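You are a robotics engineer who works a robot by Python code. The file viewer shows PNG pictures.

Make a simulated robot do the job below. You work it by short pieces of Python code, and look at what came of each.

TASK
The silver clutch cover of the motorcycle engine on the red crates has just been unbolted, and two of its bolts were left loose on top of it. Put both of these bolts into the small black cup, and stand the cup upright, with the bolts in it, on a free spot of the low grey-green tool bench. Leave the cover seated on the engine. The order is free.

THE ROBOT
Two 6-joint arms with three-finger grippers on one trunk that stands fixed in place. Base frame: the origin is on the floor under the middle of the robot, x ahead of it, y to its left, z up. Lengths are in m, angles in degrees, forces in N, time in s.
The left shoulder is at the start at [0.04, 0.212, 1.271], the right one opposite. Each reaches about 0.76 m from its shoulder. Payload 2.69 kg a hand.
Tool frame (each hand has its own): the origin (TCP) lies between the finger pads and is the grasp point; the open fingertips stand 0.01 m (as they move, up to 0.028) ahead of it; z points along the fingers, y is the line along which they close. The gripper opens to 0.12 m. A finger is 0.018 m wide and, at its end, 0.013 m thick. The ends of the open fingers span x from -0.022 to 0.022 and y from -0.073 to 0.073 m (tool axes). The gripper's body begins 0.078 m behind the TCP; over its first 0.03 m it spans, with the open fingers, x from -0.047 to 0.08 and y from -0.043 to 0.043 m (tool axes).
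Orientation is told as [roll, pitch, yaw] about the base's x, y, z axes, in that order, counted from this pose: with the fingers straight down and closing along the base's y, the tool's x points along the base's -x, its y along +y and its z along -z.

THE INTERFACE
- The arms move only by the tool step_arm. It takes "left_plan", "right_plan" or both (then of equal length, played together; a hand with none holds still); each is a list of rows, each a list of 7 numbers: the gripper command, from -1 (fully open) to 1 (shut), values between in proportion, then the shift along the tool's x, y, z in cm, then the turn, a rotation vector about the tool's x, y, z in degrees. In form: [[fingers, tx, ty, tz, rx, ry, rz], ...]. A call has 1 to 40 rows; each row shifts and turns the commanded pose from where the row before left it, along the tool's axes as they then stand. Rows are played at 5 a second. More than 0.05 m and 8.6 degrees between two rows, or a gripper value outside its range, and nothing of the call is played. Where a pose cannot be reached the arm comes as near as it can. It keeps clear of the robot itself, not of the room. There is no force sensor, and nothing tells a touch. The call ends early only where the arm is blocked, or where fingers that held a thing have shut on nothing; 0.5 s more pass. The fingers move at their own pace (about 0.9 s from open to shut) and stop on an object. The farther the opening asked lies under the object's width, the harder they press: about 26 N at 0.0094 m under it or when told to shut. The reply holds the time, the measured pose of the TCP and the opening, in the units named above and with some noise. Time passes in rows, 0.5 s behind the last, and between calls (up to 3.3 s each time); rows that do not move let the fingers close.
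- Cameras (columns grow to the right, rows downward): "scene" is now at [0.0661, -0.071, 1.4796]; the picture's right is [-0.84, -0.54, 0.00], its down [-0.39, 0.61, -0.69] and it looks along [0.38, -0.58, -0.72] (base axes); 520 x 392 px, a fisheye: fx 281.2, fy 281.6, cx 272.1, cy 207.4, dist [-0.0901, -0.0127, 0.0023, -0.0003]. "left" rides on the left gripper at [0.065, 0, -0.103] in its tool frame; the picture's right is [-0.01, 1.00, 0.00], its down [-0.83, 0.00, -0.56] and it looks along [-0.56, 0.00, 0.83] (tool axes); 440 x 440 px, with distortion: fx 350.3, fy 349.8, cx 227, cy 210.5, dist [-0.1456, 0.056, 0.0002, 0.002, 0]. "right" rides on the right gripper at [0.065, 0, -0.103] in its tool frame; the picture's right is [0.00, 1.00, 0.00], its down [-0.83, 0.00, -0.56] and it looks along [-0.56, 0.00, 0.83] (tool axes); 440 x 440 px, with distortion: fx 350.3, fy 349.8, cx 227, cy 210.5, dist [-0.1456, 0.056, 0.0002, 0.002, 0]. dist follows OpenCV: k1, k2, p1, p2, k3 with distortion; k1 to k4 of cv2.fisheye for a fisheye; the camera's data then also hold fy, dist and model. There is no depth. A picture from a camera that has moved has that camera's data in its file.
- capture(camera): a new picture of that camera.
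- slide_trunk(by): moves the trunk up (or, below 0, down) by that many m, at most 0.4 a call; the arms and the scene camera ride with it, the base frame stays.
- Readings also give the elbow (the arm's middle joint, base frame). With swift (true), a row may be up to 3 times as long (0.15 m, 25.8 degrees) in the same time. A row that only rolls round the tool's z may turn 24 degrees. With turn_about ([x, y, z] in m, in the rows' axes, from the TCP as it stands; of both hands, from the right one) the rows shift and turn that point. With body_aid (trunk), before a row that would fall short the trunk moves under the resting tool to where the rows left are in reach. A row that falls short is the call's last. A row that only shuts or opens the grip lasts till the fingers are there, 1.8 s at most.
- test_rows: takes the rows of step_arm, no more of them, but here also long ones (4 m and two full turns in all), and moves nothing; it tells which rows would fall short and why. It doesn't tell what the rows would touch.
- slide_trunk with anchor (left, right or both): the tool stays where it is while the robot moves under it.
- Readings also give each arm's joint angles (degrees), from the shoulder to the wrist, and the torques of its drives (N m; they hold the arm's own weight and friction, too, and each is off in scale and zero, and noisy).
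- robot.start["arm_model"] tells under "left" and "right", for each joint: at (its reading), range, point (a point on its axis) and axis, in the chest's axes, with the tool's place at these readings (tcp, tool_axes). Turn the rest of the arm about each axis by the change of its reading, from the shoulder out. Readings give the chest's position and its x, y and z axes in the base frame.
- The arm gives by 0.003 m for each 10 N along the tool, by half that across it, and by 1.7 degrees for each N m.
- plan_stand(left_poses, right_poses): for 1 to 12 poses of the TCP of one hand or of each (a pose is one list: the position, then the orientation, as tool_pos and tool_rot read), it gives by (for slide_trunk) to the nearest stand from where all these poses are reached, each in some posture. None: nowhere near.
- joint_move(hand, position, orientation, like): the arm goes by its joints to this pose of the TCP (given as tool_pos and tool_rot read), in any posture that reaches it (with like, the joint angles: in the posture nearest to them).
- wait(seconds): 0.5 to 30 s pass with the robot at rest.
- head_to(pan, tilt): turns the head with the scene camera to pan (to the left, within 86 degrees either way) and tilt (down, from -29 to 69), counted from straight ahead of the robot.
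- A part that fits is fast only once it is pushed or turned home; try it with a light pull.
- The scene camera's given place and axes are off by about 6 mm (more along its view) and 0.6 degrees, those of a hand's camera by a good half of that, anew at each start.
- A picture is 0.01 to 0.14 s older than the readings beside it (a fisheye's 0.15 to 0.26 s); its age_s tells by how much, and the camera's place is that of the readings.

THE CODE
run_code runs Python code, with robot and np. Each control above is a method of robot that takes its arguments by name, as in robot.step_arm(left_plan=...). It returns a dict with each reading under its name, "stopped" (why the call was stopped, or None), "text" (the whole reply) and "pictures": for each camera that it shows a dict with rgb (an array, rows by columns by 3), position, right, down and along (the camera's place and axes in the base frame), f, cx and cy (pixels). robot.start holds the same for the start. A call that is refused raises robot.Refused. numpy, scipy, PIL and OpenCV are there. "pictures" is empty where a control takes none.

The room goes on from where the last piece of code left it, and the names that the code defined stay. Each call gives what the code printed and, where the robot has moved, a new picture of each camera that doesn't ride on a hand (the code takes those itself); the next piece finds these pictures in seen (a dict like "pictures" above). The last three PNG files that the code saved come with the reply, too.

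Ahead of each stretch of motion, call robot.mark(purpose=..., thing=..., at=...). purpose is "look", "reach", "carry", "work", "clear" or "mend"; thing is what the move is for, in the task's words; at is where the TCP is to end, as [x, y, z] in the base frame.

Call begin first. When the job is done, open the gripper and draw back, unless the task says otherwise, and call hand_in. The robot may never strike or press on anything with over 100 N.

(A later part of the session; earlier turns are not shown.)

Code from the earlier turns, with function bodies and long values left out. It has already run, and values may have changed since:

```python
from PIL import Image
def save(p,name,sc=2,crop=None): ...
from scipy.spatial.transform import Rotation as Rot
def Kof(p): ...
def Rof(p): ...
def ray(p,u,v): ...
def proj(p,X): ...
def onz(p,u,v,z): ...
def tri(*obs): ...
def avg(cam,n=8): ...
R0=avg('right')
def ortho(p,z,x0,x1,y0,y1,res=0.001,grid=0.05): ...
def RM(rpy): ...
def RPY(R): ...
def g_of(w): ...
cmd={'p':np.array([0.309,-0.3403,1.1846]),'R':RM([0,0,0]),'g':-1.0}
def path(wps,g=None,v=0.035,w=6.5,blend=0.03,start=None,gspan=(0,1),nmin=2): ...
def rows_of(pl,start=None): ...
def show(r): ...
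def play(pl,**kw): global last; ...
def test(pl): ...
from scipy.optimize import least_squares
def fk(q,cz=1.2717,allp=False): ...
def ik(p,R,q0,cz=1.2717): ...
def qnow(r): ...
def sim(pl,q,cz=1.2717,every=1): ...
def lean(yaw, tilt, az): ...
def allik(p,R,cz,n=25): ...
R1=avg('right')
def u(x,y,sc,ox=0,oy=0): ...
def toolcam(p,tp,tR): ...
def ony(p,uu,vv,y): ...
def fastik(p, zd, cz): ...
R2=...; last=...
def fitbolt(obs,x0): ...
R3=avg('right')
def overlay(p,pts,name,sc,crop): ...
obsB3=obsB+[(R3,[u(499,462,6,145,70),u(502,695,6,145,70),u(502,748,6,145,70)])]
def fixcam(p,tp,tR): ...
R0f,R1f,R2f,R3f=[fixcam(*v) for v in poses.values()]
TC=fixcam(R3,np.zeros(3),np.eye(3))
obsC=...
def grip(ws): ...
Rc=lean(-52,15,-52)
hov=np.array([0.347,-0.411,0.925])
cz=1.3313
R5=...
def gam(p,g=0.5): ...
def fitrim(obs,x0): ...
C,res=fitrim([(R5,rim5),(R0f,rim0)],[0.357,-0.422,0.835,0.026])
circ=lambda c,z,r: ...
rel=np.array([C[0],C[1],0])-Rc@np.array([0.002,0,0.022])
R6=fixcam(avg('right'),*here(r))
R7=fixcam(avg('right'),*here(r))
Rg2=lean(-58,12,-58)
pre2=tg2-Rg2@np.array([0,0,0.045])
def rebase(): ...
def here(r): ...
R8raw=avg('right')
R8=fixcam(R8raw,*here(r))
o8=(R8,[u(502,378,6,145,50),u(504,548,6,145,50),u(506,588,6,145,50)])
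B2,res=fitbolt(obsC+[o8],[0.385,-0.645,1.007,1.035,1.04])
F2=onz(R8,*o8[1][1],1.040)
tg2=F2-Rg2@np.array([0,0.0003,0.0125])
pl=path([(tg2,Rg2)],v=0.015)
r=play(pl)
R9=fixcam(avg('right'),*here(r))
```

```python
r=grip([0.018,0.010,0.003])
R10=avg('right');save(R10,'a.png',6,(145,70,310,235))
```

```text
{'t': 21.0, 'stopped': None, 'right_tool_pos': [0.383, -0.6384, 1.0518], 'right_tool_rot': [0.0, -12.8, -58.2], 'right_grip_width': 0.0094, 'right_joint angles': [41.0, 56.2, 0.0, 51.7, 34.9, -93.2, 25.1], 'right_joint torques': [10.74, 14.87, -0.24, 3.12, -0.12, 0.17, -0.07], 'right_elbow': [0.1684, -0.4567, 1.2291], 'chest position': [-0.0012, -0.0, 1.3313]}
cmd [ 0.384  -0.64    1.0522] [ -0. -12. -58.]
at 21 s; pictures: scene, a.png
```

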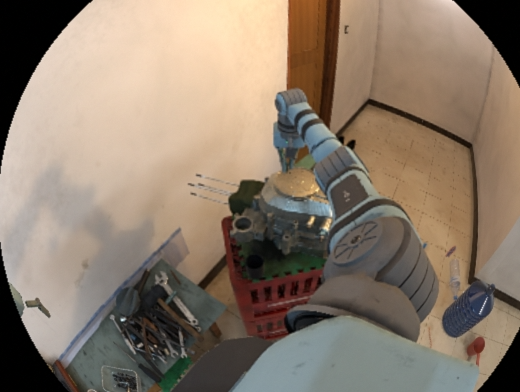

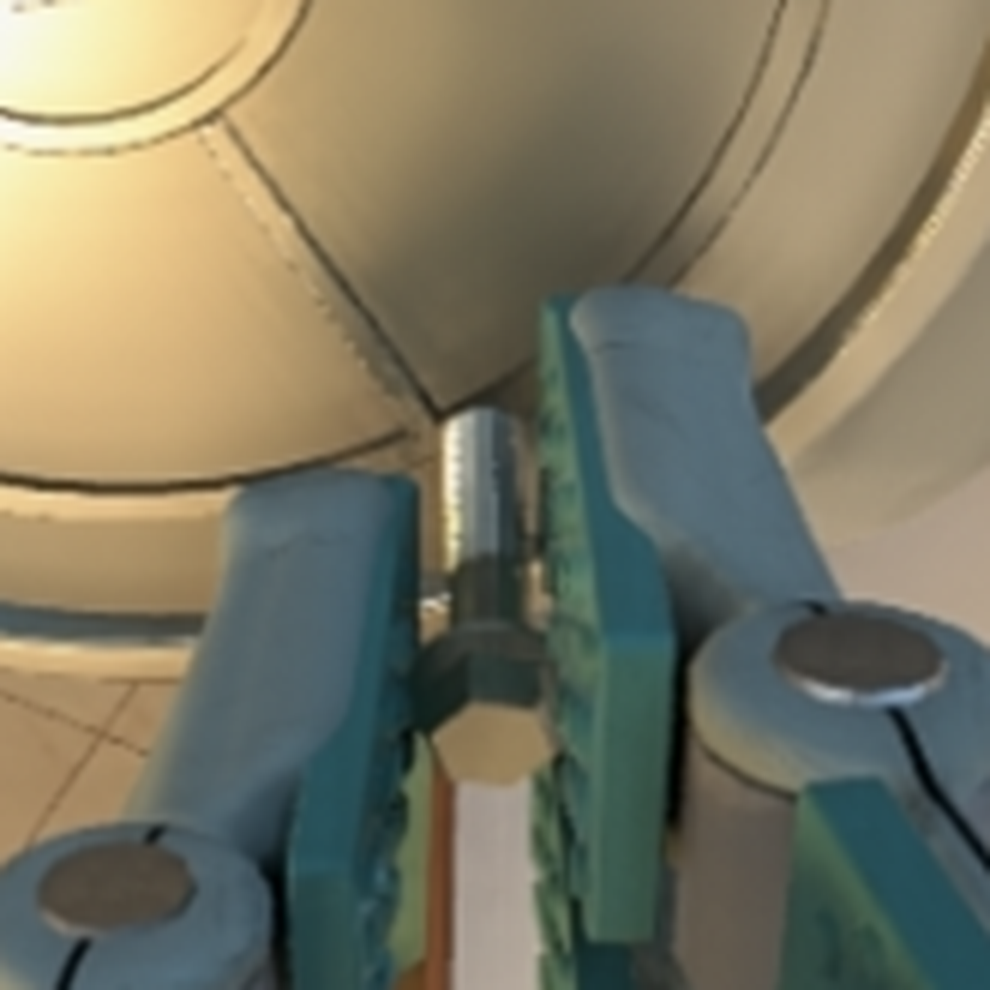

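```python
pl=path([(cmd['p']+[-0.002,0.004,0.04],Rg2),([0.36,-0.53,1.088],lean(-54,12,-54)),([0.349,-0.43,1.05],lean(-46,14,-46)),(hov+[0.003,-0.002,0],Rc),(rel+[0,0,0.001],Rc)],v=0.032,blend=0.03)
t=robot.test_rows(right_plan=rows_of(pl))['text'];print(t,len(pl))
if t.startswith('every'):
    robot.mark(purpose='carry',thing='second bolt, to the small black cup',at=rel.tolist())
    r=play(pl)
    robot.capture(camera='right');R11=fixcam(avg('right'),*here(r))
    overlay(gam(R11,0.6),circ(C,C[2],C[3]),'a.png',2.4,(0,0,440,440))
```

```text
every row is in reach 18
{'t': 22.7, 'stopped': 'stopped in row 7 (right hand): the held thing left the tool; the commanded pose is now the measured one', 'right_tool_pos': [0.3608, -0.5245, 1.0821], 'right_tool_rot': [-0.3, -13.7, -53.5], 'right_grip_width': 0.0036, 'right_joint angles': [16.8, 66.7, 0.0, 96.2, 56.4, -102.2, 56.2], 'right_joint torques': [8.72, 15.99, -0.15, 1.87, -0.42, 0.1, -0.01], 'right_elbow': [0.0986, -0.4828, 1.2285], 'chest position': [0.0005, 0.0001, 1.3309]}
cmd [ 0.3619 -0.4221  0.851 ] [ -0. -15. -52.]
t: 22.7
left_tool_pos: [0.5509, 0.2117, 1.0959]
left_tool_rot: [0.1, 0.0, -0.1]
left_grip_width: 0.1203
left_joint angles: [67.7, 0.0, 0.0, 46.0, 0.0, -113.8, 0.0]
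left_joint torques: [15.12, 0.62, 1.89, 5.85, -0.1, -0.1, 0.17]
left_elbow: [0.3211, 0.2098, 1.2453]
right_tool_pos: [0.3608, -0.5245, 1.0821]
right_tool_rot: [-0.3, -13.7, -53.5]
right_grip_width: 0.0036
right_joint angles: [16.8, 66.7, 0.0, 96.2, 56.4, -102.2, 56.2]
right_joint torques: [8.72, 15.99, -0.15, 1.87, -0.42, 0.1, -0.01]
right_elbow: [0.0986, -0.4828, 1.2285]
right joints allow a turn about the tool's z of: [110.0, -220.0]
trunk travel left (down, up): [-0.457, 0.04]
chest position: [0.0005, 0.0001, 1.3309]
chest axes: [[1.0, 0.0001, 0.0], [-0.0001, 1.0, -0.0004], [0.0, 0.0004, 1.0]]
head pan, tilt: [-57.2, 46.2]
stopped in row 7 (right hand): the held thing left the tool; the commanded pose is now the measured one
at 23 s; pictures: scene, a.png
```

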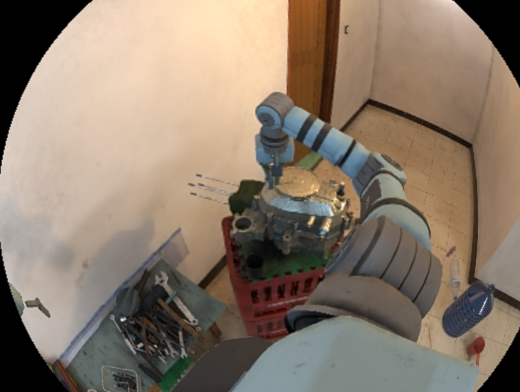

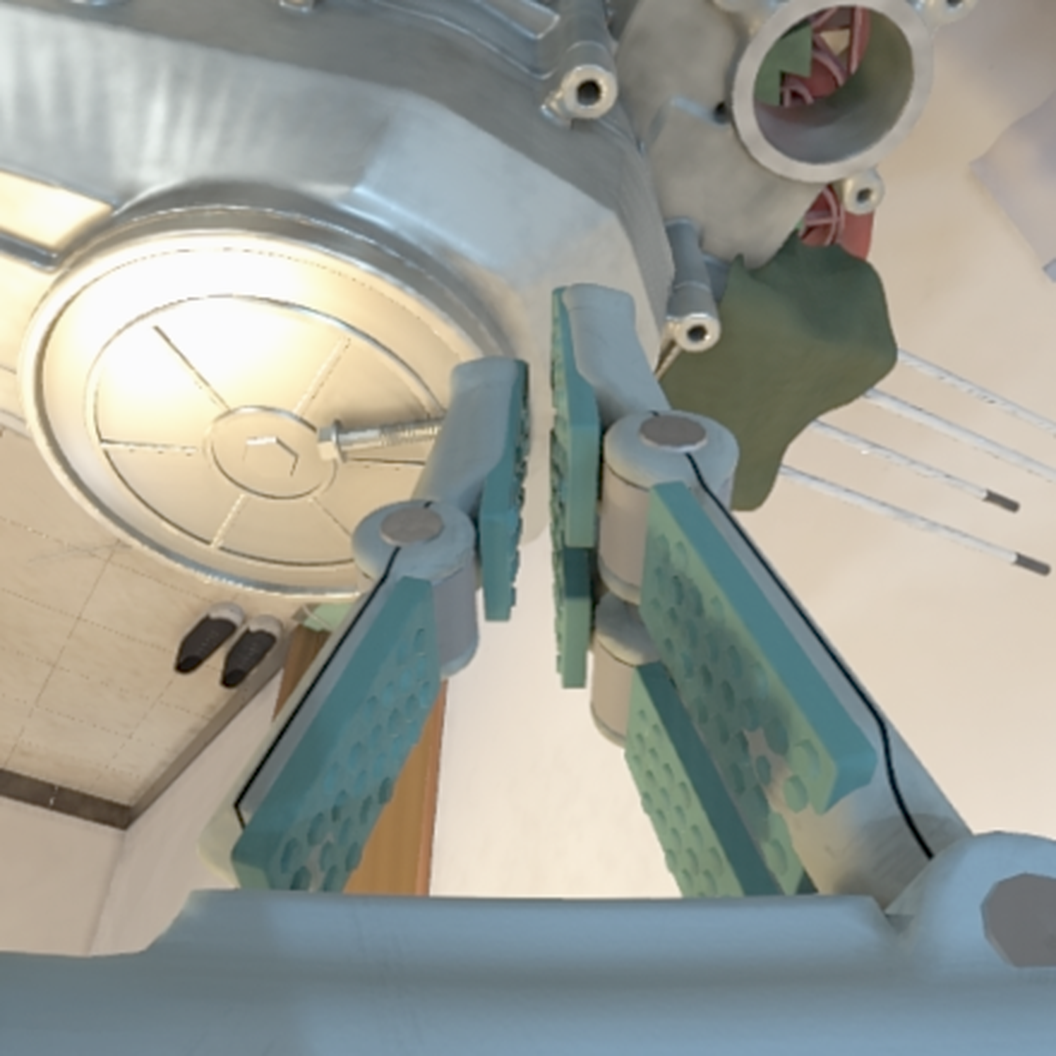

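```python
rebase();cmd['g']=g_of(0.003)
R12raw=avg('right');R12=fixcam(R12raw,*here(last));S12=avg('scene')
print(R12raw['position'],R12['position'],R12raw['along'],R12['along'])
save(R12,'a.png',8,(90,130,210,230));save(R11,'b.png',8,(90,130,210,230));save(S12,'c.png',12,(262,150,332,210))
```

```text
[ 0.3087 -0.4562  1.1667] [ 0.3092 -0.4538  1.1668] [ 0.4361 -0.5932 -0.6766] [ 0.4373 -0.5938 -0.6754]
at 23 s; pictures: a.png, b.png, c.png
```

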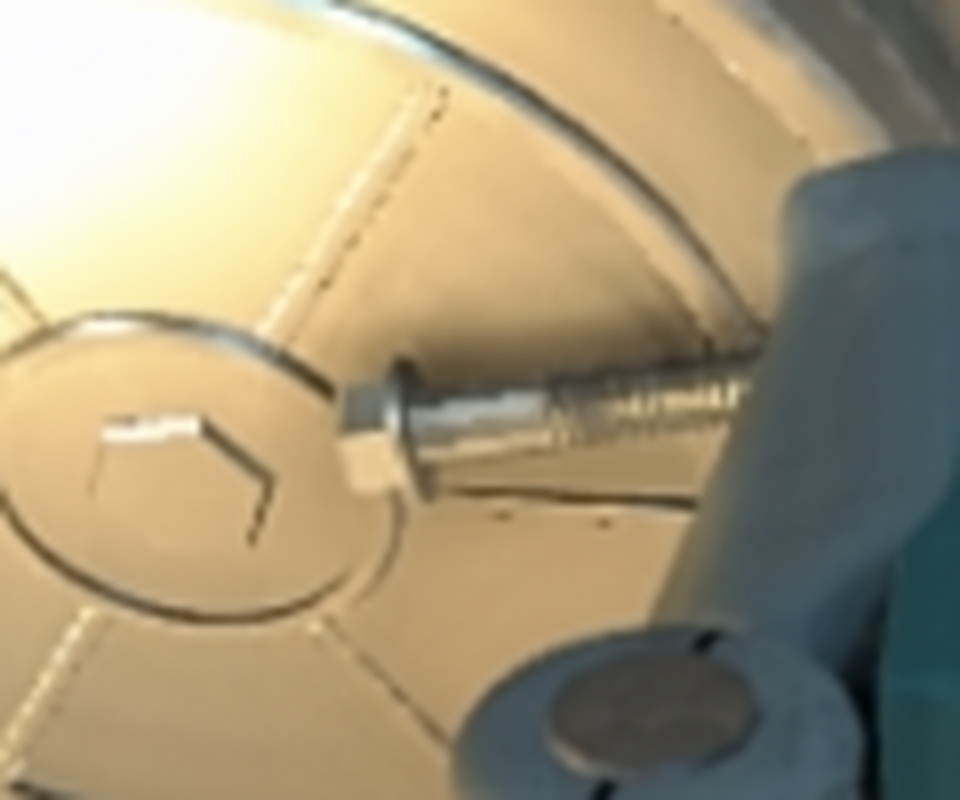

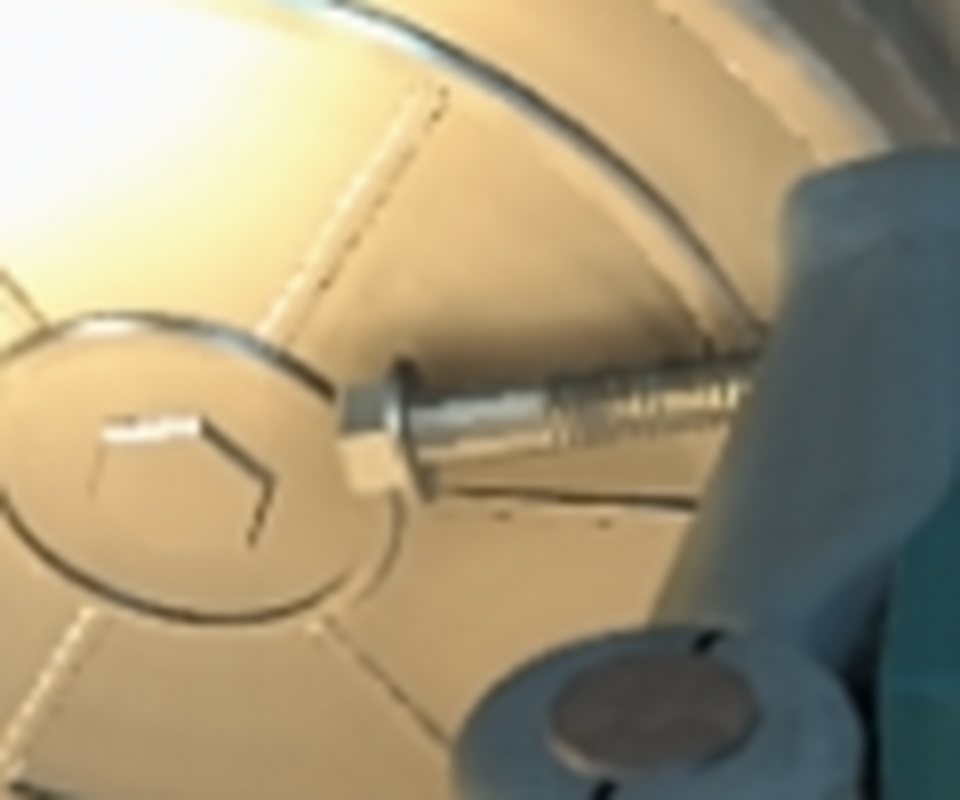

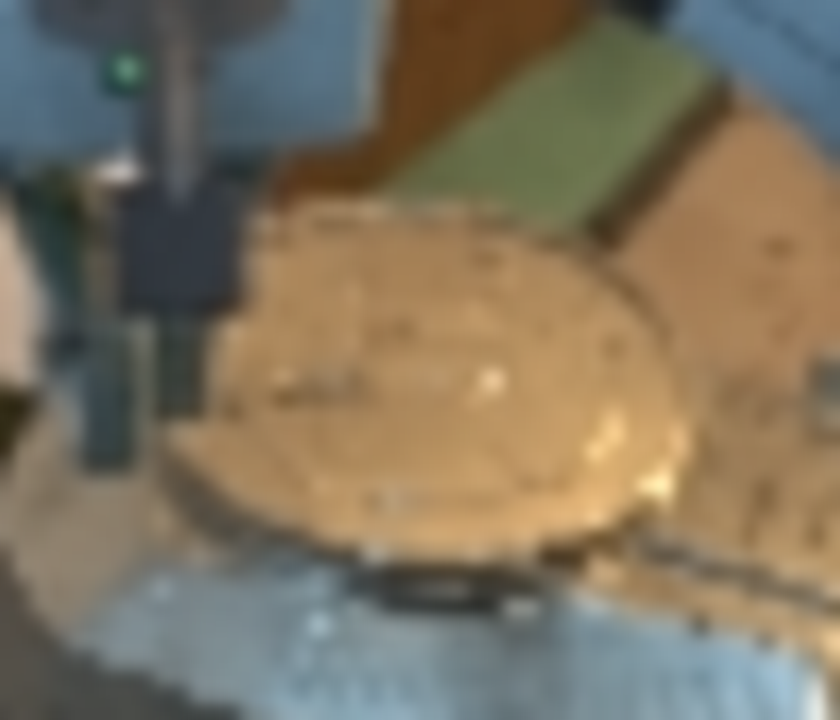

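```python
Z0=1.013
fl=onz(R12,*u(414,431,8,90,130),Z0+0.0055);en=onz(R12,*u(745,390,8,90,130),Z0+0.003)
print(fl,en,np.linalg.norm(fl-en),'hex',onz(R12,*u(180,485,8,90,130),Z0),onz(R1f,*u(607,281,10,150,105),Z0),onz(R2f,*u(617,277,10,205,80),Z0))
d=en-fl;azb=np.degrees(np.arctan2(d[1],d[0]));print(azb)
d[2]=0;d/=np.linalg.norm(d)
mid=fl+d*0.015
Rg3=RM([0,0,azb-180]);pre3=np.array([mid[0],mid[1],1.066])
pl=path([(pre3,Rg3)],g=g_of(0.03),w=7.5);sim(pl,qnow(last),cz);test(pl+path([(pre3-[0,0,0.026],Rg3)],start=dict(p=pre3,R=Rg3,g=0.5)))
```

```text
[ 0.3511 -0.5955  1.0185] [ 0.3696 -0.5796  1.016 ] 0.024505501469086144 hex [ 0.3403 -0.617   1.013 ] [ 0.3387 -0.6196  1.013 ] [ 0.3385 -0.6207  1.013 ]
40.71726333441313
0 [ 0.3609 -0.5269  1.0815] [  18.   66.   95.   55. -103.   58.] 0.0 elbow [ 0.103 -0.479  1.225]
1 [ 0.3609 -0.5301  1.0806] [  19.   65.   93.   54. -104.   61.] 0.0 elbow [ 0.107 -0.477  1.222]
2 [ 0.3611 -0.5338  1.0797] [  21.   64.   91.   53. -106.   65.] 0.0 elbow [ 0.112 -0.475  1.219]
3 [ 0.3612 -0.538   1.0785] [  22.   63.   89.   52. -107.   68.] 0.0 elbow [ 0.117 -0.472  1.217]
4 [ 0.3613 -0.5426  1.0773] [  24.   62.   86.   51. -108.   72.] 0.0 elbow [ 0.122 -0.47   1.215]
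5 [ 0.3614 -0.5475  1.076 ] [  26.   61.   84.   49. -109.   77.] 0.0 elbow [ 0.128 -0.467  1.214]
6 [ 0.3616 -0.5526  1.0747] [  28.   60.   80.   48. -109.   81.] 0.0 elbow [ 0.134 -0.465  1.214]
7 [ 0.3617 -0.5576  1.0734] [  30.   59.   77.   47. -110.   86.] 0.0 elbow [ 0.139 -0.463  1.215]
8 [ 0.3618 -0.5627  1.0721] [  32.   58.   74.   46. -110.   90.] 0.0 elbow [ 0.145 -0.461  1.216]
9 [ 0.362  -0.5676  1.0708] [  34.   58.   70.   45. -110.   94.] 0.0 elbow [ 0.15  -0.46   1.217]
10 [ 0.3621 -0.5722  1.0696] [  36.   57.   67.   44. -110.   98.] 0.0 elbow [ 0.155 -0.459  1.22 ]
11 [ 0.3622 -0.5764  1.0684] [  38.   57.   64.   43. -110.  102.] 0.0 elbow [ 0.159 -0.458  1.222]
12 [ 0.3623 -0.5801  1.0675] [  39.   57.   61.   42. -110.  105.] 0.0 elbow [ 0.163 -0.457  1.224]
13 [ 0.3624 -0.5833  1.0666] [  41.   57.   58.   42. -109.  108.] 0.0 elbow [ 0.166 -0.457  1.227]
14 [ 0.3624 -0.5857  1.066 ] [  42.   56.   56.   41. -109.  110.] 0.0 elbow [ 0.168 -0.456  1.229]
every row is in reach
at 23 s; pictures: scene
```

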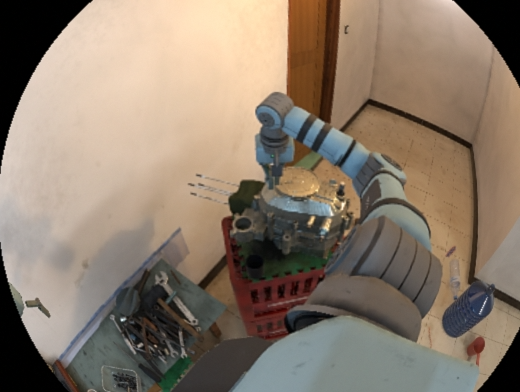

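```python
pre3=np.array([0.362,-0.588,1.066])
pl=path([(pre3,Rg3)],g=g_of(0.03),w=7.5)
robot.mark(purpose='mend',thing='second bolt, fallen back on the clutch cover',at=[0.362,-0.588,1.04])
r=play(pl)
robot.capture(camera='right');R13raw=avg('right');R13=fixcam(R13raw,*here(r));print(R13raw['position'],R13['position'])
overlay(R13,[fl,en],'a.png',2.4,(0,0,440,440))
save(R13,'b.png',6,(145,70,310,235))
```

```text
{'t': 26.3, 'stopped': None, 'right_tool_pos': [0.3614, -0.5888, 1.0649], 'right_tool_rot': [-0.3, 0.1, -139.2], 'right_grip_width': 0.0286, 'right_joint angles': [42.2, 56.5, 0.0, 55.3, 40.9, -108.8, 109.3], 'right_joint torques': [11.06, 13.22, -0.2, 3.11, 0.07, 0.07, -0.04], 'right_elbow': [0.1667, -0.4565, 1.2306], 'chest position': [0.0001, -0.0001, 1.3297]}
cmd [ 0.362 -0.588  1.066] [   0.        0.     -139.2827]
[ 0.4093 -0.5458  1.1691] [ 0.4108 -0.5469  1.168 ]
at 26 s; pictures: scene, a.png, b.png
```

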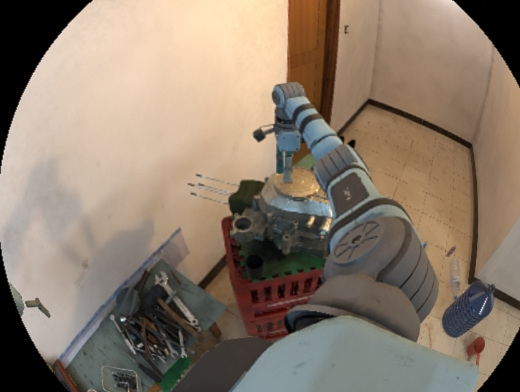

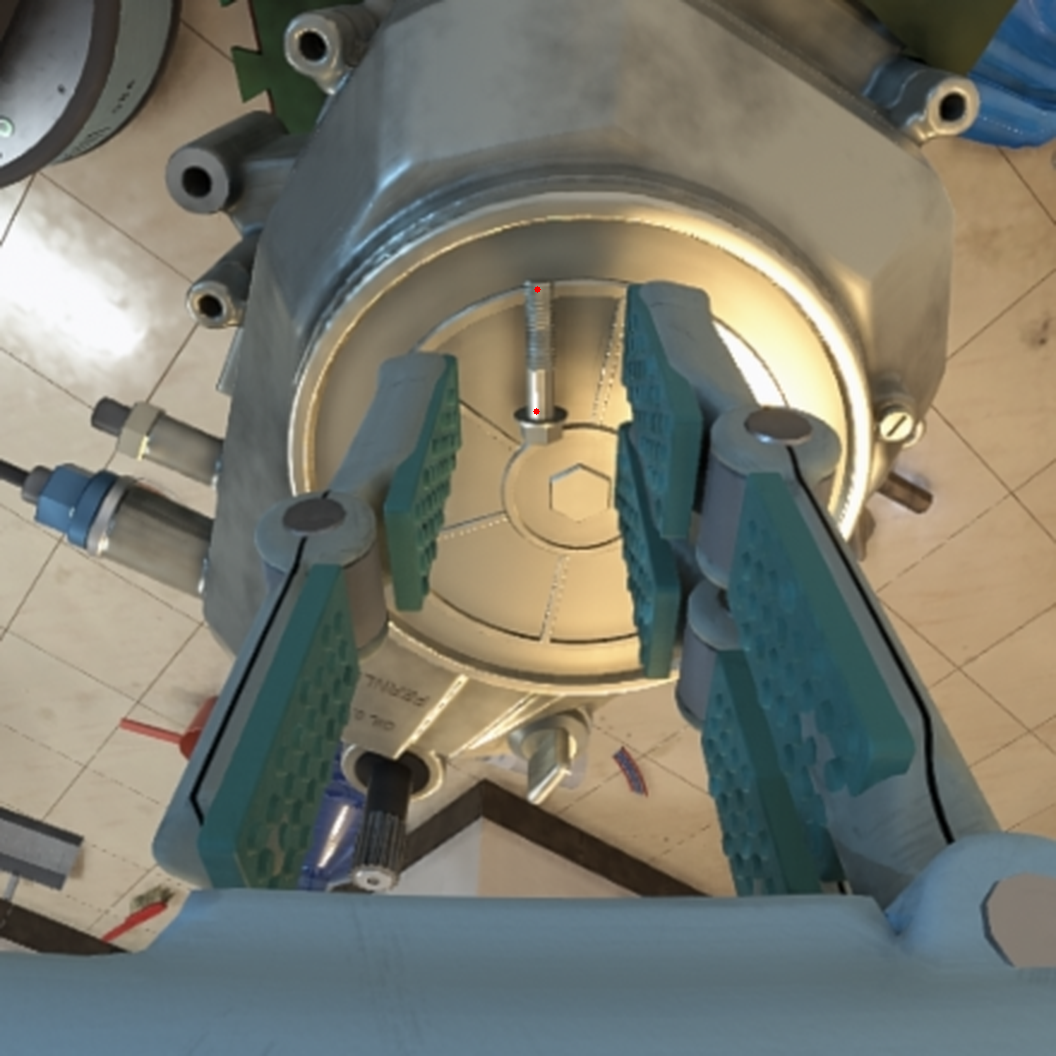

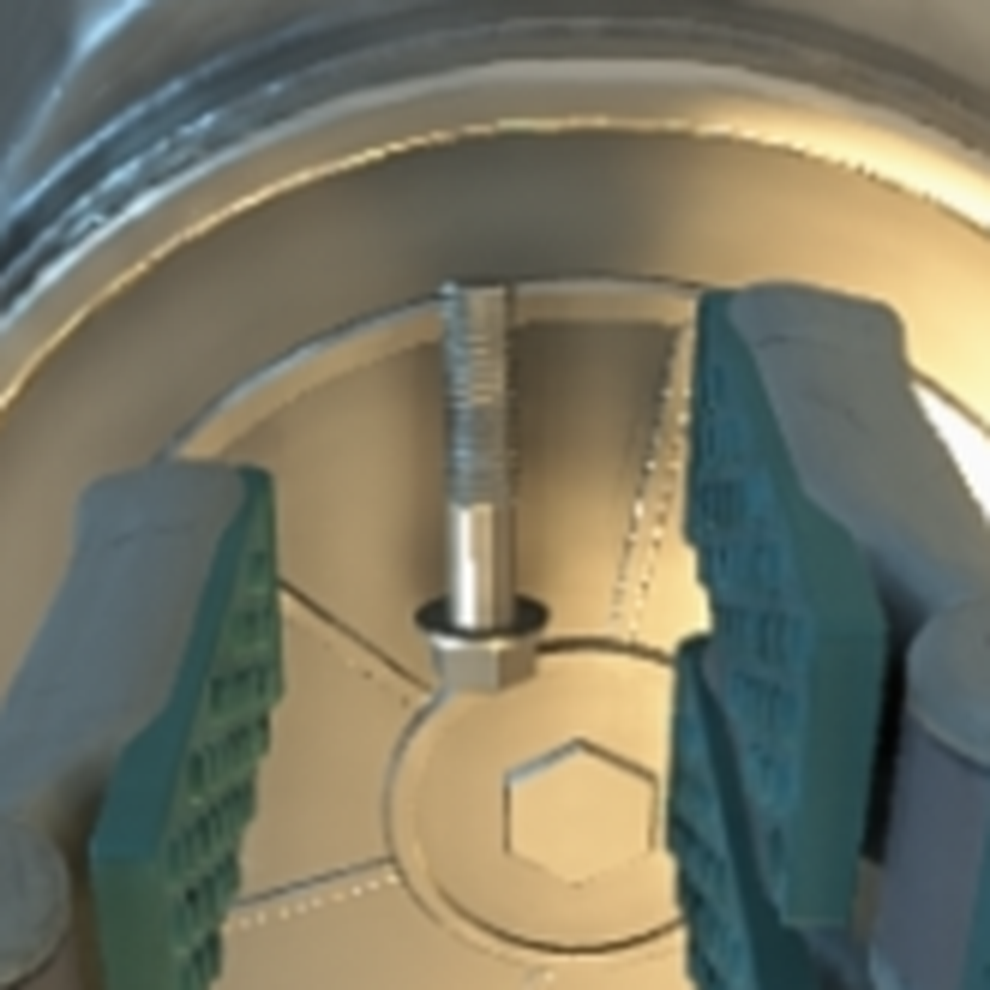

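```python
def mix(a,b):
    q=dict(a);q['position']=(a['position']+b['position'])/2
    A=Rot.from_matrix([Rof(a),Rof(b)]).mean().as_matrix();q['right'],q['down'],q['along']=A.T;return q
V={0:mix(R0,R0f),1:mix(R1,R1f),2:mix(R2,R2f),3:mix(R3,R3f),5:R5,6:R6,8:mix(R8,R8raw),9:mix(R9,R10),12:mix(R12,R12raw),13:mix(R13,R13raw)}
w=lambda a,b:u(a,b,2.4)
FE={'hex':{1:u(607,281,10,150,105),2:u(617,277,10,205,80),12:u(180,485,8,90,130),13:u(580,813,6,145,70),3:u(845,427,6,145,70)},
'shaft':{1:w(41,295),2:w(108,311),13:w(374,881)},
'holeA':{1:w(846,192),2:w(1013,52),12:w(697,333)},
'boss2':{0:u(65,519,5,50,20),12:w(588,92),13:w(312,45)},
'boss':{0:u(140,151,5,50,20),5:w(95,523),13:w(196,181)},
'lying':{12:u(414,431,8,90,130),13:u(483,619,6,145,70)},
'ear3':{0:u(303,849,5,50,20),1:w(968,64),12:w(863,194)},
'ear1':{0:u(325,547,5,50,20),5:w(527,598)},
'b1top':{2:obsB3[0][1][2],1:obsB3[1][1][2],3:obsB3[2][1][2]},
'b1foot':{2:obsB3[0][1][0],1:obsB3[1][1][0],3:obsB3[2][1][0]},
'b2top':{1:obsC[0][1][2],3:obsC[1][1][2],8:o8[1][2],9:u(487,750,6,145,70)},
'j1':{1:u(778,503,8,150,110),8:u(474,355,6,145,50),9:u(447,413,6,145,70)},
'j2':{1:u(617,318,8,150,110),8:u(303,108,6,145,50),9:u(230,108,6,145,70),2:u(826,452,10,205,80)},
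'tooth':{0:u(677,412,5,50,20),5:w(699,137),6:w(735,208)},
}
pads=[((262,475),(0.009,-0.015)),((270,688),(-0.009,-0.015)),((712,295),(0.022,0.015)),((698,530),(0.004,0.015)),((690,645),(-0.004,0.015)),((678,835),(-0.022,0.015))]
def pert(p,d):
    q=dict(p);A=Rof(p);q['position']=p['position']+A@d[:3];A=A@Rot.from_rotvec(d[3:]).as_matrix();q['right'],q['down'],q['along']=A.T;return q
def BA(V,FE,usepads=True):
    vk=list(V);fk_=list(FE)
    X0=np.array([tri(*[(V[k],*o) for k,o in FE[n].items()])[0] for n in fk_])
    def f(x):
        m=x[:6];D=x[6:6+6*len(vk)].reshape(-1,6);X=x[6+6*len(vk):].reshape(-1,3)
        W={k:pert(pert(V[k],D[i]),m) for i,k in enumerate(vk)}
        res=[m[:3]/0.003,m[3:]/0.005,(D[:,:3]/0.001).ravel(),(D[:,3:]/0.003).ravel()]
        for i,n in enumerate(fk_):
            for k,o in FE[n].items(): res.append((proj(W[k],X[i])[0]-o)/0.5)
        if usepads:
            T=pert(TC,m)
            for o,xy in pads: res.append((proj(T,[*xy,0.028])[0]-u(*o,6,145,70))/[0.8,2.5])
        return np.concatenate(res)
    s=least_squares(f,np.r_[np.zeros(6+6*len(vk)),X0.ravel()],x_scale=0.001)
    sd=np.sqrt(np.diag(np.linalg.inv(s.jac.T@s.jac)))
    print('mount',s.x[:6],sd[:6],'cost',s.cost)
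    n0=6+6*len(vk)
    for i,n in enumerate(fk_): print(n,s.x[n0+3*i:n0+3*i+3],sd[n0+3*i:n0+3*i+3])
    D=s.x[6:n0].reshape(-1,6)
    return s.x[:6],{k:pert(pert(V[k],D[i]),s.x[:6]) for i,k in enumerate(vk)},dict(zip(fk_,s.x[n0:].reshape(-1,3)))
m,W,XF=BA(V,FE)
T=pert(TC,m)
def toolpose(p): 
    tR=Rof(p)@Rof(T).T;return p['position']-tR@T['position'],tR
tp,tR=toolpose(W[13]);print(tp,RPY(tR))
print('flange in tool',tR.T@(XF['lying']-tp),'hex',tR.T@(XF['hex']-tp),'end',tR.T@(onz(W[13],*u(478,290,6,145,70),XF['lying'][2]-0.0025)-tp))
print('dia',(XF['lying']-W[13]['position'])@W[13]['along']*np.array([137,66])/6/350.3)
```

```text
mount [ 0.0004 -0.0014 -0.0033 -0.0051  0.0019 -0.0015] [0.0005 0.0007 0.001  0.0031 0.0034 0.0029] cost 13.691764744220405
hex [ 0.3397 -0.6199  1.0102] [0.0005 0.0008 0.0014]
shaft [ 0.2131 -0.6537  1.0361] [0.0011 0.0014 0.0017]
holeA [ 0.439  -0.5501  0.9493] [0.0013 0.001  0.0023]
boss2 [ 0.3643 -0.512   0.9471] [0.0006 0.0007 0.0015]
boss [ 0.2978 -0.4985  0.9028] [0.0007 0.0008 0.0014]
lying [ 0.3509 -0.5984  1.0151] [0.0006 0.0008 0.0013]
ear3 [ 0.4771 -0.4946  0.8939] [0.0018 0.0011 0.0031]
ear1 [ 0.3927 -0.4748  0.8925] [0.0012 0.0013 0.0017]
b1top [ 0.3162 -0.6291  1.0436] [0.0006 0.0016 0.0024]
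b1foot [ 0.3159 -0.6278  1.013 ] [0.0007 0.0022 0.004 ]
b2top [ 0.3853 -0.6415  1.0429] [0.001  0.0014 0.0019]
j1 [ 0.3806 -0.6396  1.0119] [0.0015 0.0024 0.0041]
j2 [ 0.3561 -0.6267  1.0122] [0.0008 0.0015 0.003 ]
tooth [ 0.4061 -0.4043  0.743 ] [0.0029 0.0018 0.0063]
[ 0.3616 -0.5891  1.0655] [  -0.1469    0.1198 -139.2278]
flange in tool [-0.0142  0.0001  0.0503] hex [-0.0368  0.0091  0.0552] end [ 0.0133 -0.0004  0.0529]
dia [0.0114 0.0055]
at 26 s; pictures: none, as the robot has not moved
```

```python
tg3=cmd['p']-[0,0,0.0268]
robot.mark(purpose='mend',thing='second bolt, fallen back on the clutch cover',at=tg3.tolist())
r=play(path([(tg3,Rg3)],v=0.009))
robot.capture(camera='right');R14raw=avg('right');R14=mix(fixcam(R14raw,*here(r)),R14raw)
overlay(pert(R14,m),[XF['lying'],XF['hex']],'b.png',6,(145,70,310,235));save(R14,'a.png',2.4)
```

```text
{'t': 27.6, 'stopped': None, 'right_tool_pos': [0.3619, -0.5872, 1.0402], 'right_tool_rot': [-0.1, 0.1, -139.4], 'right_grip_width': 0.028, 'right_joint angles': [39.3, 55.5, 0.0, 53.8, 41.3, -104.6, 109.2], 'right_joint torques': [9.66, 11.98, -0.24, 2.47, 0.12, -0.16, -0.09], 'right_elbow': [0.1644, -0.4545, 1.2193], 'chest position': [0.0003, 0.0, 1.3297]}
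cmd [ 0.362  -0.588   1.0392] [   0.        0.     -139.2827]
at 28 s; pictures: scene, b.png, a.png
```

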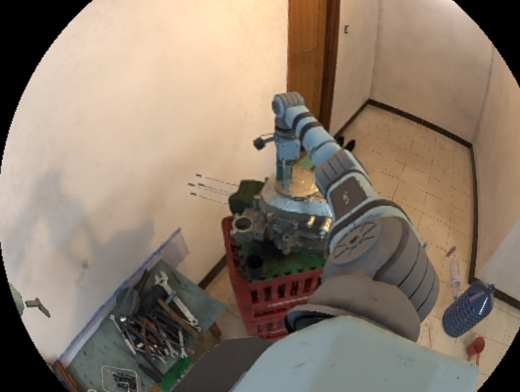

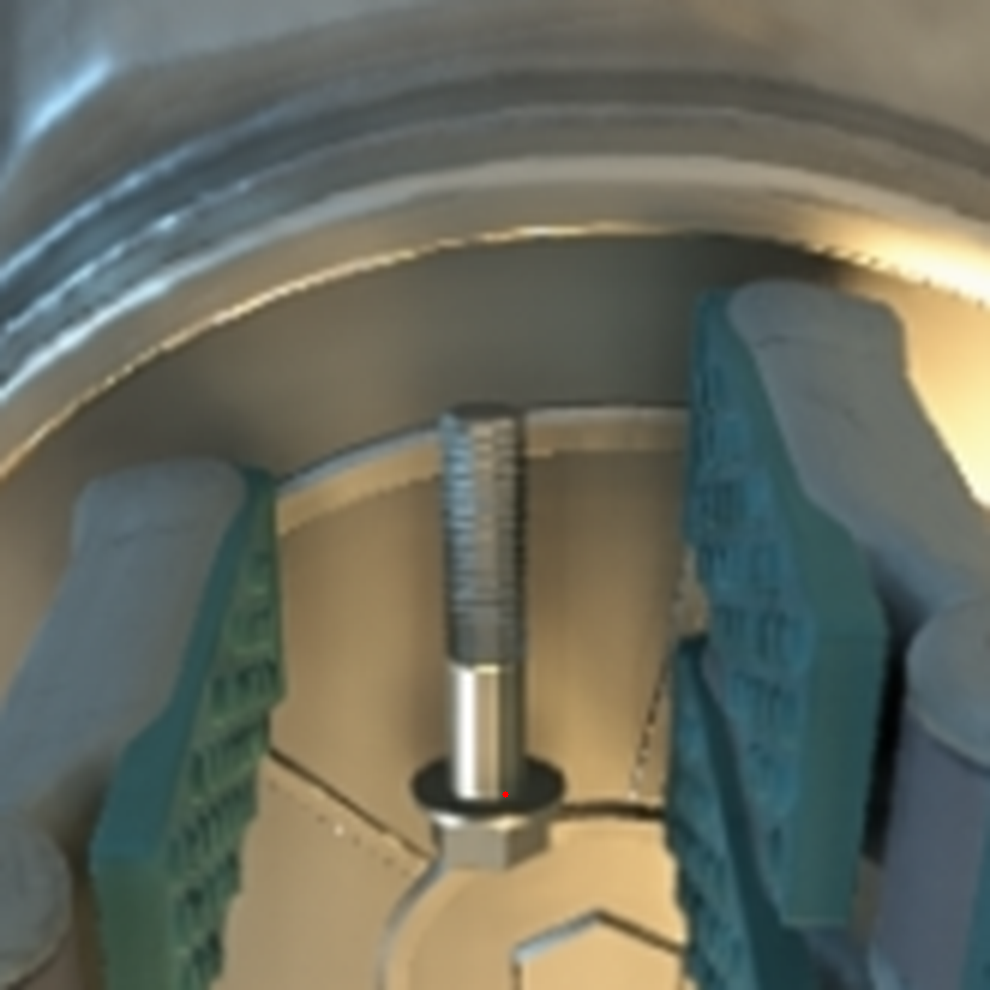

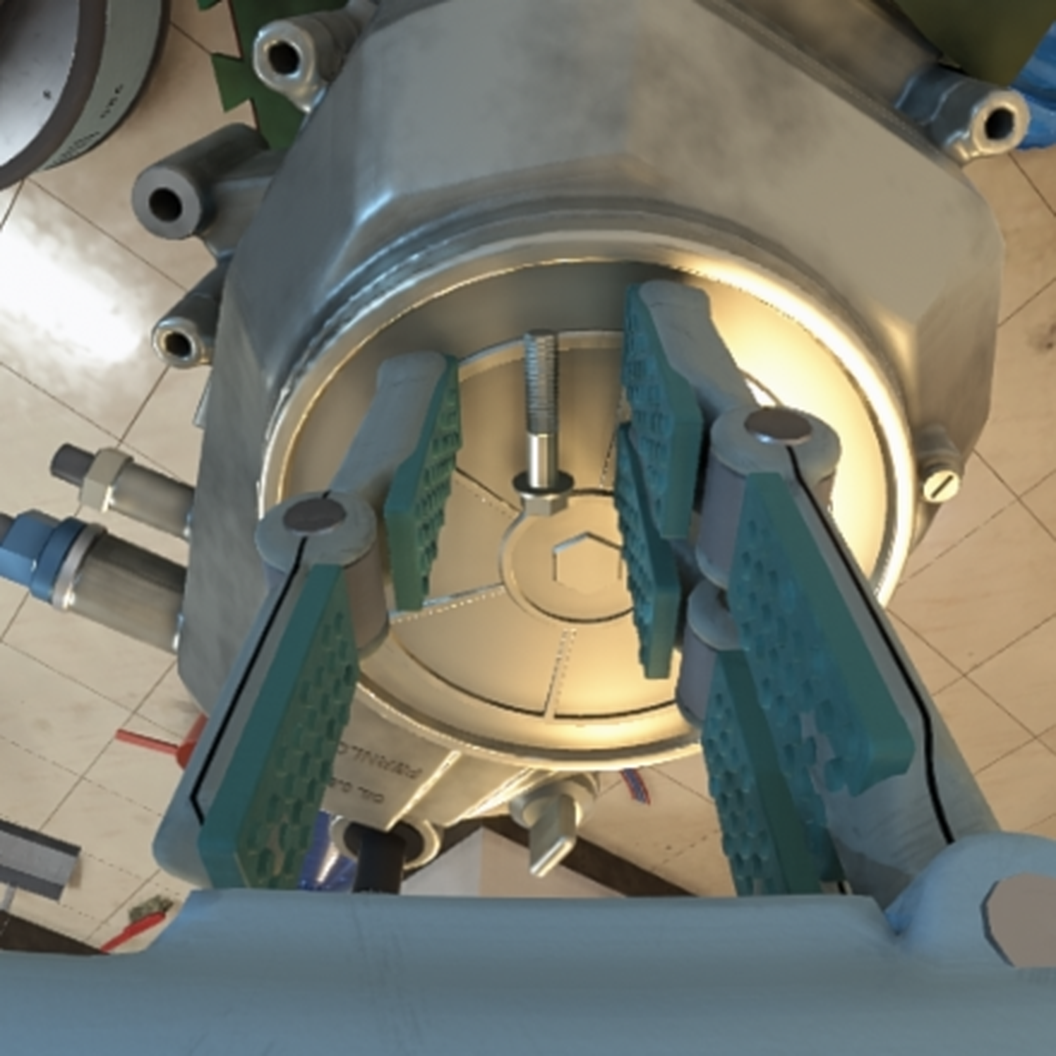

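```python
V[14]=R14
FE['hex'][14]=w(588,562);FE['boss2'][14]=w(282,58);FE['boss'][14]=w(165,205);FE['lying'][14]=u(489,789,6,145,70)
FE['holeB']={13:w(952,108),14:w(999,124)};FE['holeC']={13:w(209,306),14:w(176,344),0:(62/2-.5,98/2-.5)};FE['screw']={13:w(897,425),14:w(940,488)}
FE['end']={13:u(478,290,6,145,70),14:u(482,412,6,145,70)}
FE['hexa']={13:u(580,742,6,145,70),14:u(598,914,6,145,70)}
m,W,XF=BA(V,FE);T=pert(TC,m)
for k in [13,14]:
    tp,tR=toolpose(W[k]);print(k,tp,RPY(tR),{n:tR.T@(XF[n]-tp) for n in ['lying','hex','end']})
```

```text
mount [ 0.0004 -0.0014 -0.0036 -0.0048  0.0025 -0.0015] [0.0005 0.0006 0.001  0.003  0.0033 0.0029] cost 17.38967840115696
hex [ 0.3397 -0.6197  1.0101] [0.0005 0.0007 0.0012]
shaft [ 0.2129 -0.6536  1.036 ] [0.001  0.0012 0.0016]
holeA [ 0.4389 -0.5497  0.9496] [0.0012 0.0009 0.0023]
boss2 [ 0.3641 -0.5116  0.9477] [0.0005 0.0007 0.0014]
boss [ 0.2976 -0.4984  0.903 ] [0.0006 0.0007 0.0013]
lying [ 0.3508 -0.5981  1.0153] [0.0005 0.0007 0.0012]
ear3 [ 0.4768 -0.4942  0.8945] [0.0017 0.001  0.003 ]
ear1 [ 0.3925 -0.4745  0.8928] [0.0011 0.0013 0.0016]
b1top [ 0.3162 -0.6289  1.0435] [0.0006 0.0016 0.0024]
b1foot [ 0.3158 -0.6276  1.0129] [0.0007 0.0022 0.004 ]
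b2top [ 0.3853 -0.6413  1.043 ] [0.001  0.0014 0.0019]
j1 [ 0.3806 -0.6393  1.0119] [0.0015 0.0024 0.0041]
j2 [ 0.3561 -0.6264  1.0122] [0.0008 0.0015 0.003 ]
tooth [ 0.4058 -0.404   0.7436] [0.0029 0.0018 0.0062]
holeB [ 0.4584 -0.6382  0.9532] [0.0022 0.0043 0.0093]
holeC [ 0.2884 -0.5264  0.9474] [0.0007 0.0007 0.0014]
screw [ 0.3988 -0.6607  1.0093] [0.0008 0.0036 0.0046]
end [ 0.3682 -0.5823  1.0009] [0.0018 0.0016 0.0061]
hexa [ 0.3456 -0.614   1.0113] [0.002  0.0021 0.0043]
13 [ 0.3613 -0.5889  1.0654] [  -0.1879    0.1643 -139.1827] {'lying': array([-0.0141,  0.0002,  0.0501]), 'hex': array([-0.0366,  0.0093,  0.0552]), 'end': array([ 0.0093, -0.0003,  0.0645])}
14 [ 0.3615 -0.5881  1.04  ] [   0.0883    0.0099 -139.4156] {'lying': array([-0.0146,  0.0006,  0.0247]), 'hex': array([-0.0371,  0.0098,  0.0299]), 'end': array([ 0.0089, -0.    ,  0.0391])}
at 28 s; pictures: none, as the robot has not moved
```

```python
tg3=cmd['p']-[0,0,0.0015]
r=play([(tg3,Rg3,g_of(x)) for x in [0.022,0.014,0.007,0.0]])
R15=avg('right');save(R15,'b.png',6,(145,70,310,235));save(R15,'a.png',2.4)
```

```text
{'t': 29.6, 'stopped': None, 'right_tool_pos': [0.362, -0.589, 1.0399], 'right_tool_rot': [-0.2, 0.1, -139.4], 'right_grip_width': 0.0075, 'right_joint angles': [38.9, 55.6, 0.0, 54.0, 41.6, -104.5, 109.3], 'right_joint torques': [10.54, 14.14, -0.21, 2.88, -0.05, -0.04, -0.05], 'right_elbow': [0.1642, -0.4529, 1.2194], 'chest position': [0.0008, -0.0004, 1.3296]}
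cmd [ 0.362  -0.588   1.0377] [   0.        0.     -139.2827]
at 30 s; pictures: scene, b.png, a.png
```

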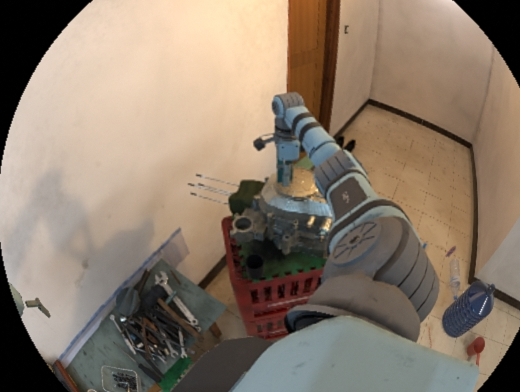

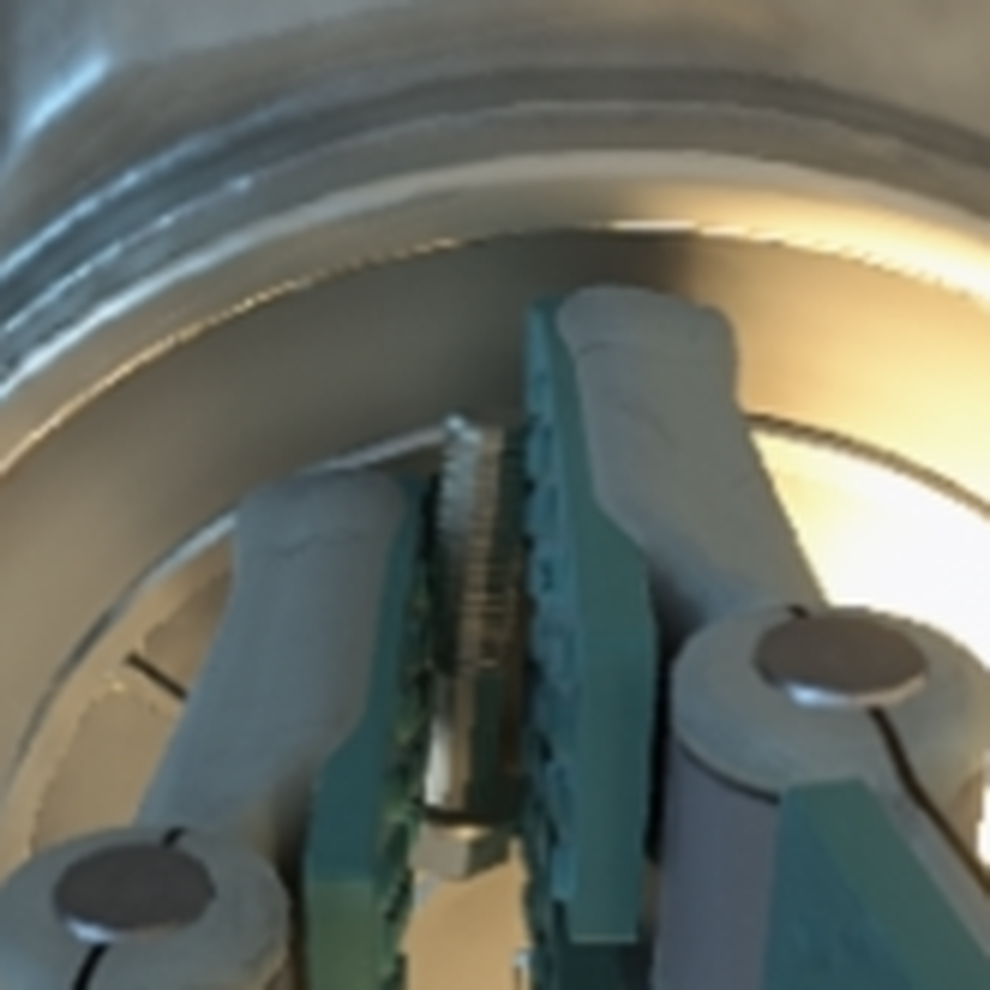

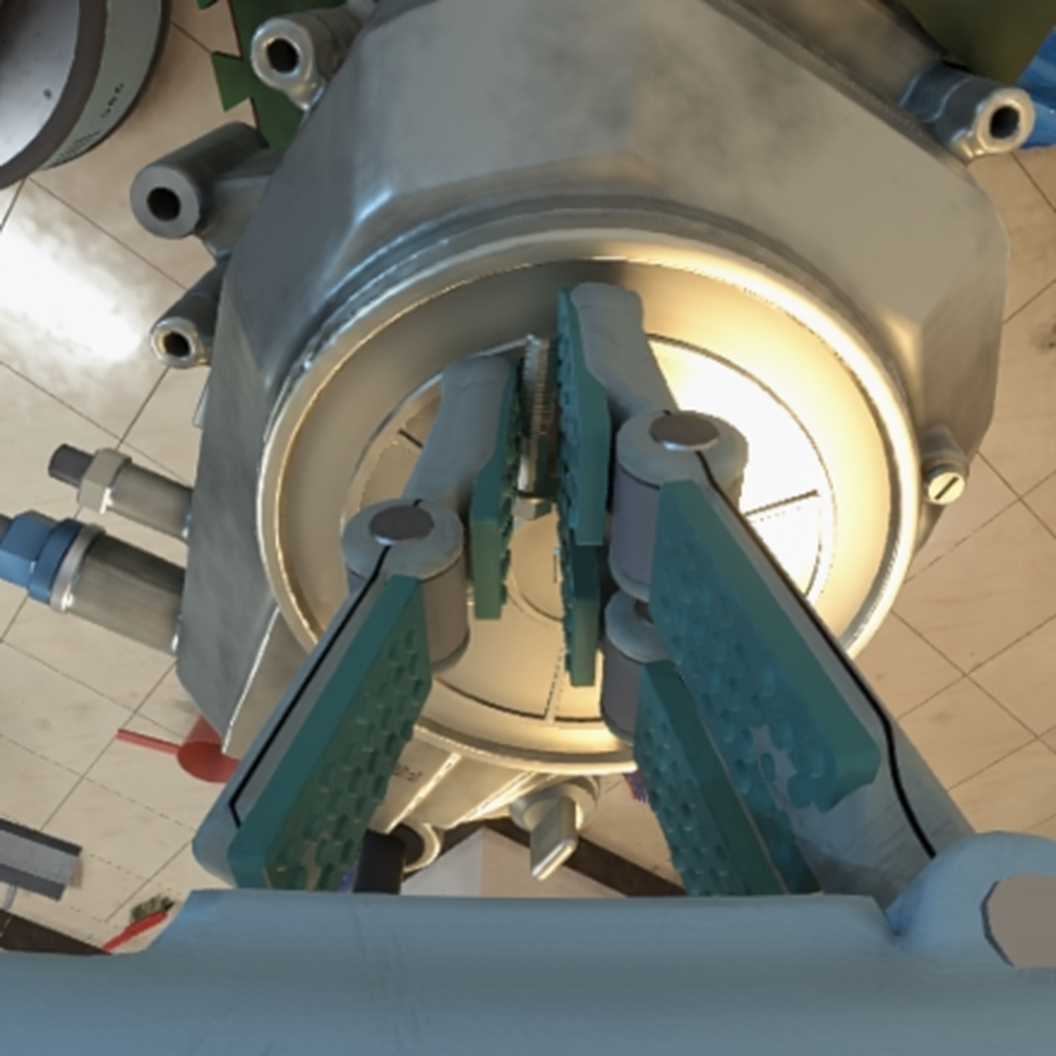

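```python
robot.mark(purpose='carry',thing='second bolt, to the small black cup',at=rel.tolist())
r=play(path([(cmd['p']+[0,0,0.018],Rg3)],v=0.009))
robot.capture(camera='right');R16=avg('right')
Image.fromarray(np.hstack([p['rgb'][110:240,190:260] for p in (R15,R16)])).resize((1120,1040),Image.LANCZOS).save('a.png')
```

```text
{'t': 30.5, 'stopped': None, 'right_tool_pos': [0.3615, -0.5896, 1.0553], 'right_tool_rot': [-0.2, 0.1, -139.4], 'right_grip_width': 0.0075, 'right_joint angles': [41.6, 56.0, 0.0, 54.1, 40.5, -107.0, 108.9], 'right_joint torques': [11.01, 13.28, -0.22, 3.14, -0.06, -0.01, -0.07], 'right_elbow': [0.1671, -0.457, 1.2274], 'chest position': [-0.0, -0.0005, 1.3298]}
cmd [ 0.362  -0.588   1.0557] [   0.        0.     -139.2827]
at 30 s; pictures: scene, a.png
```

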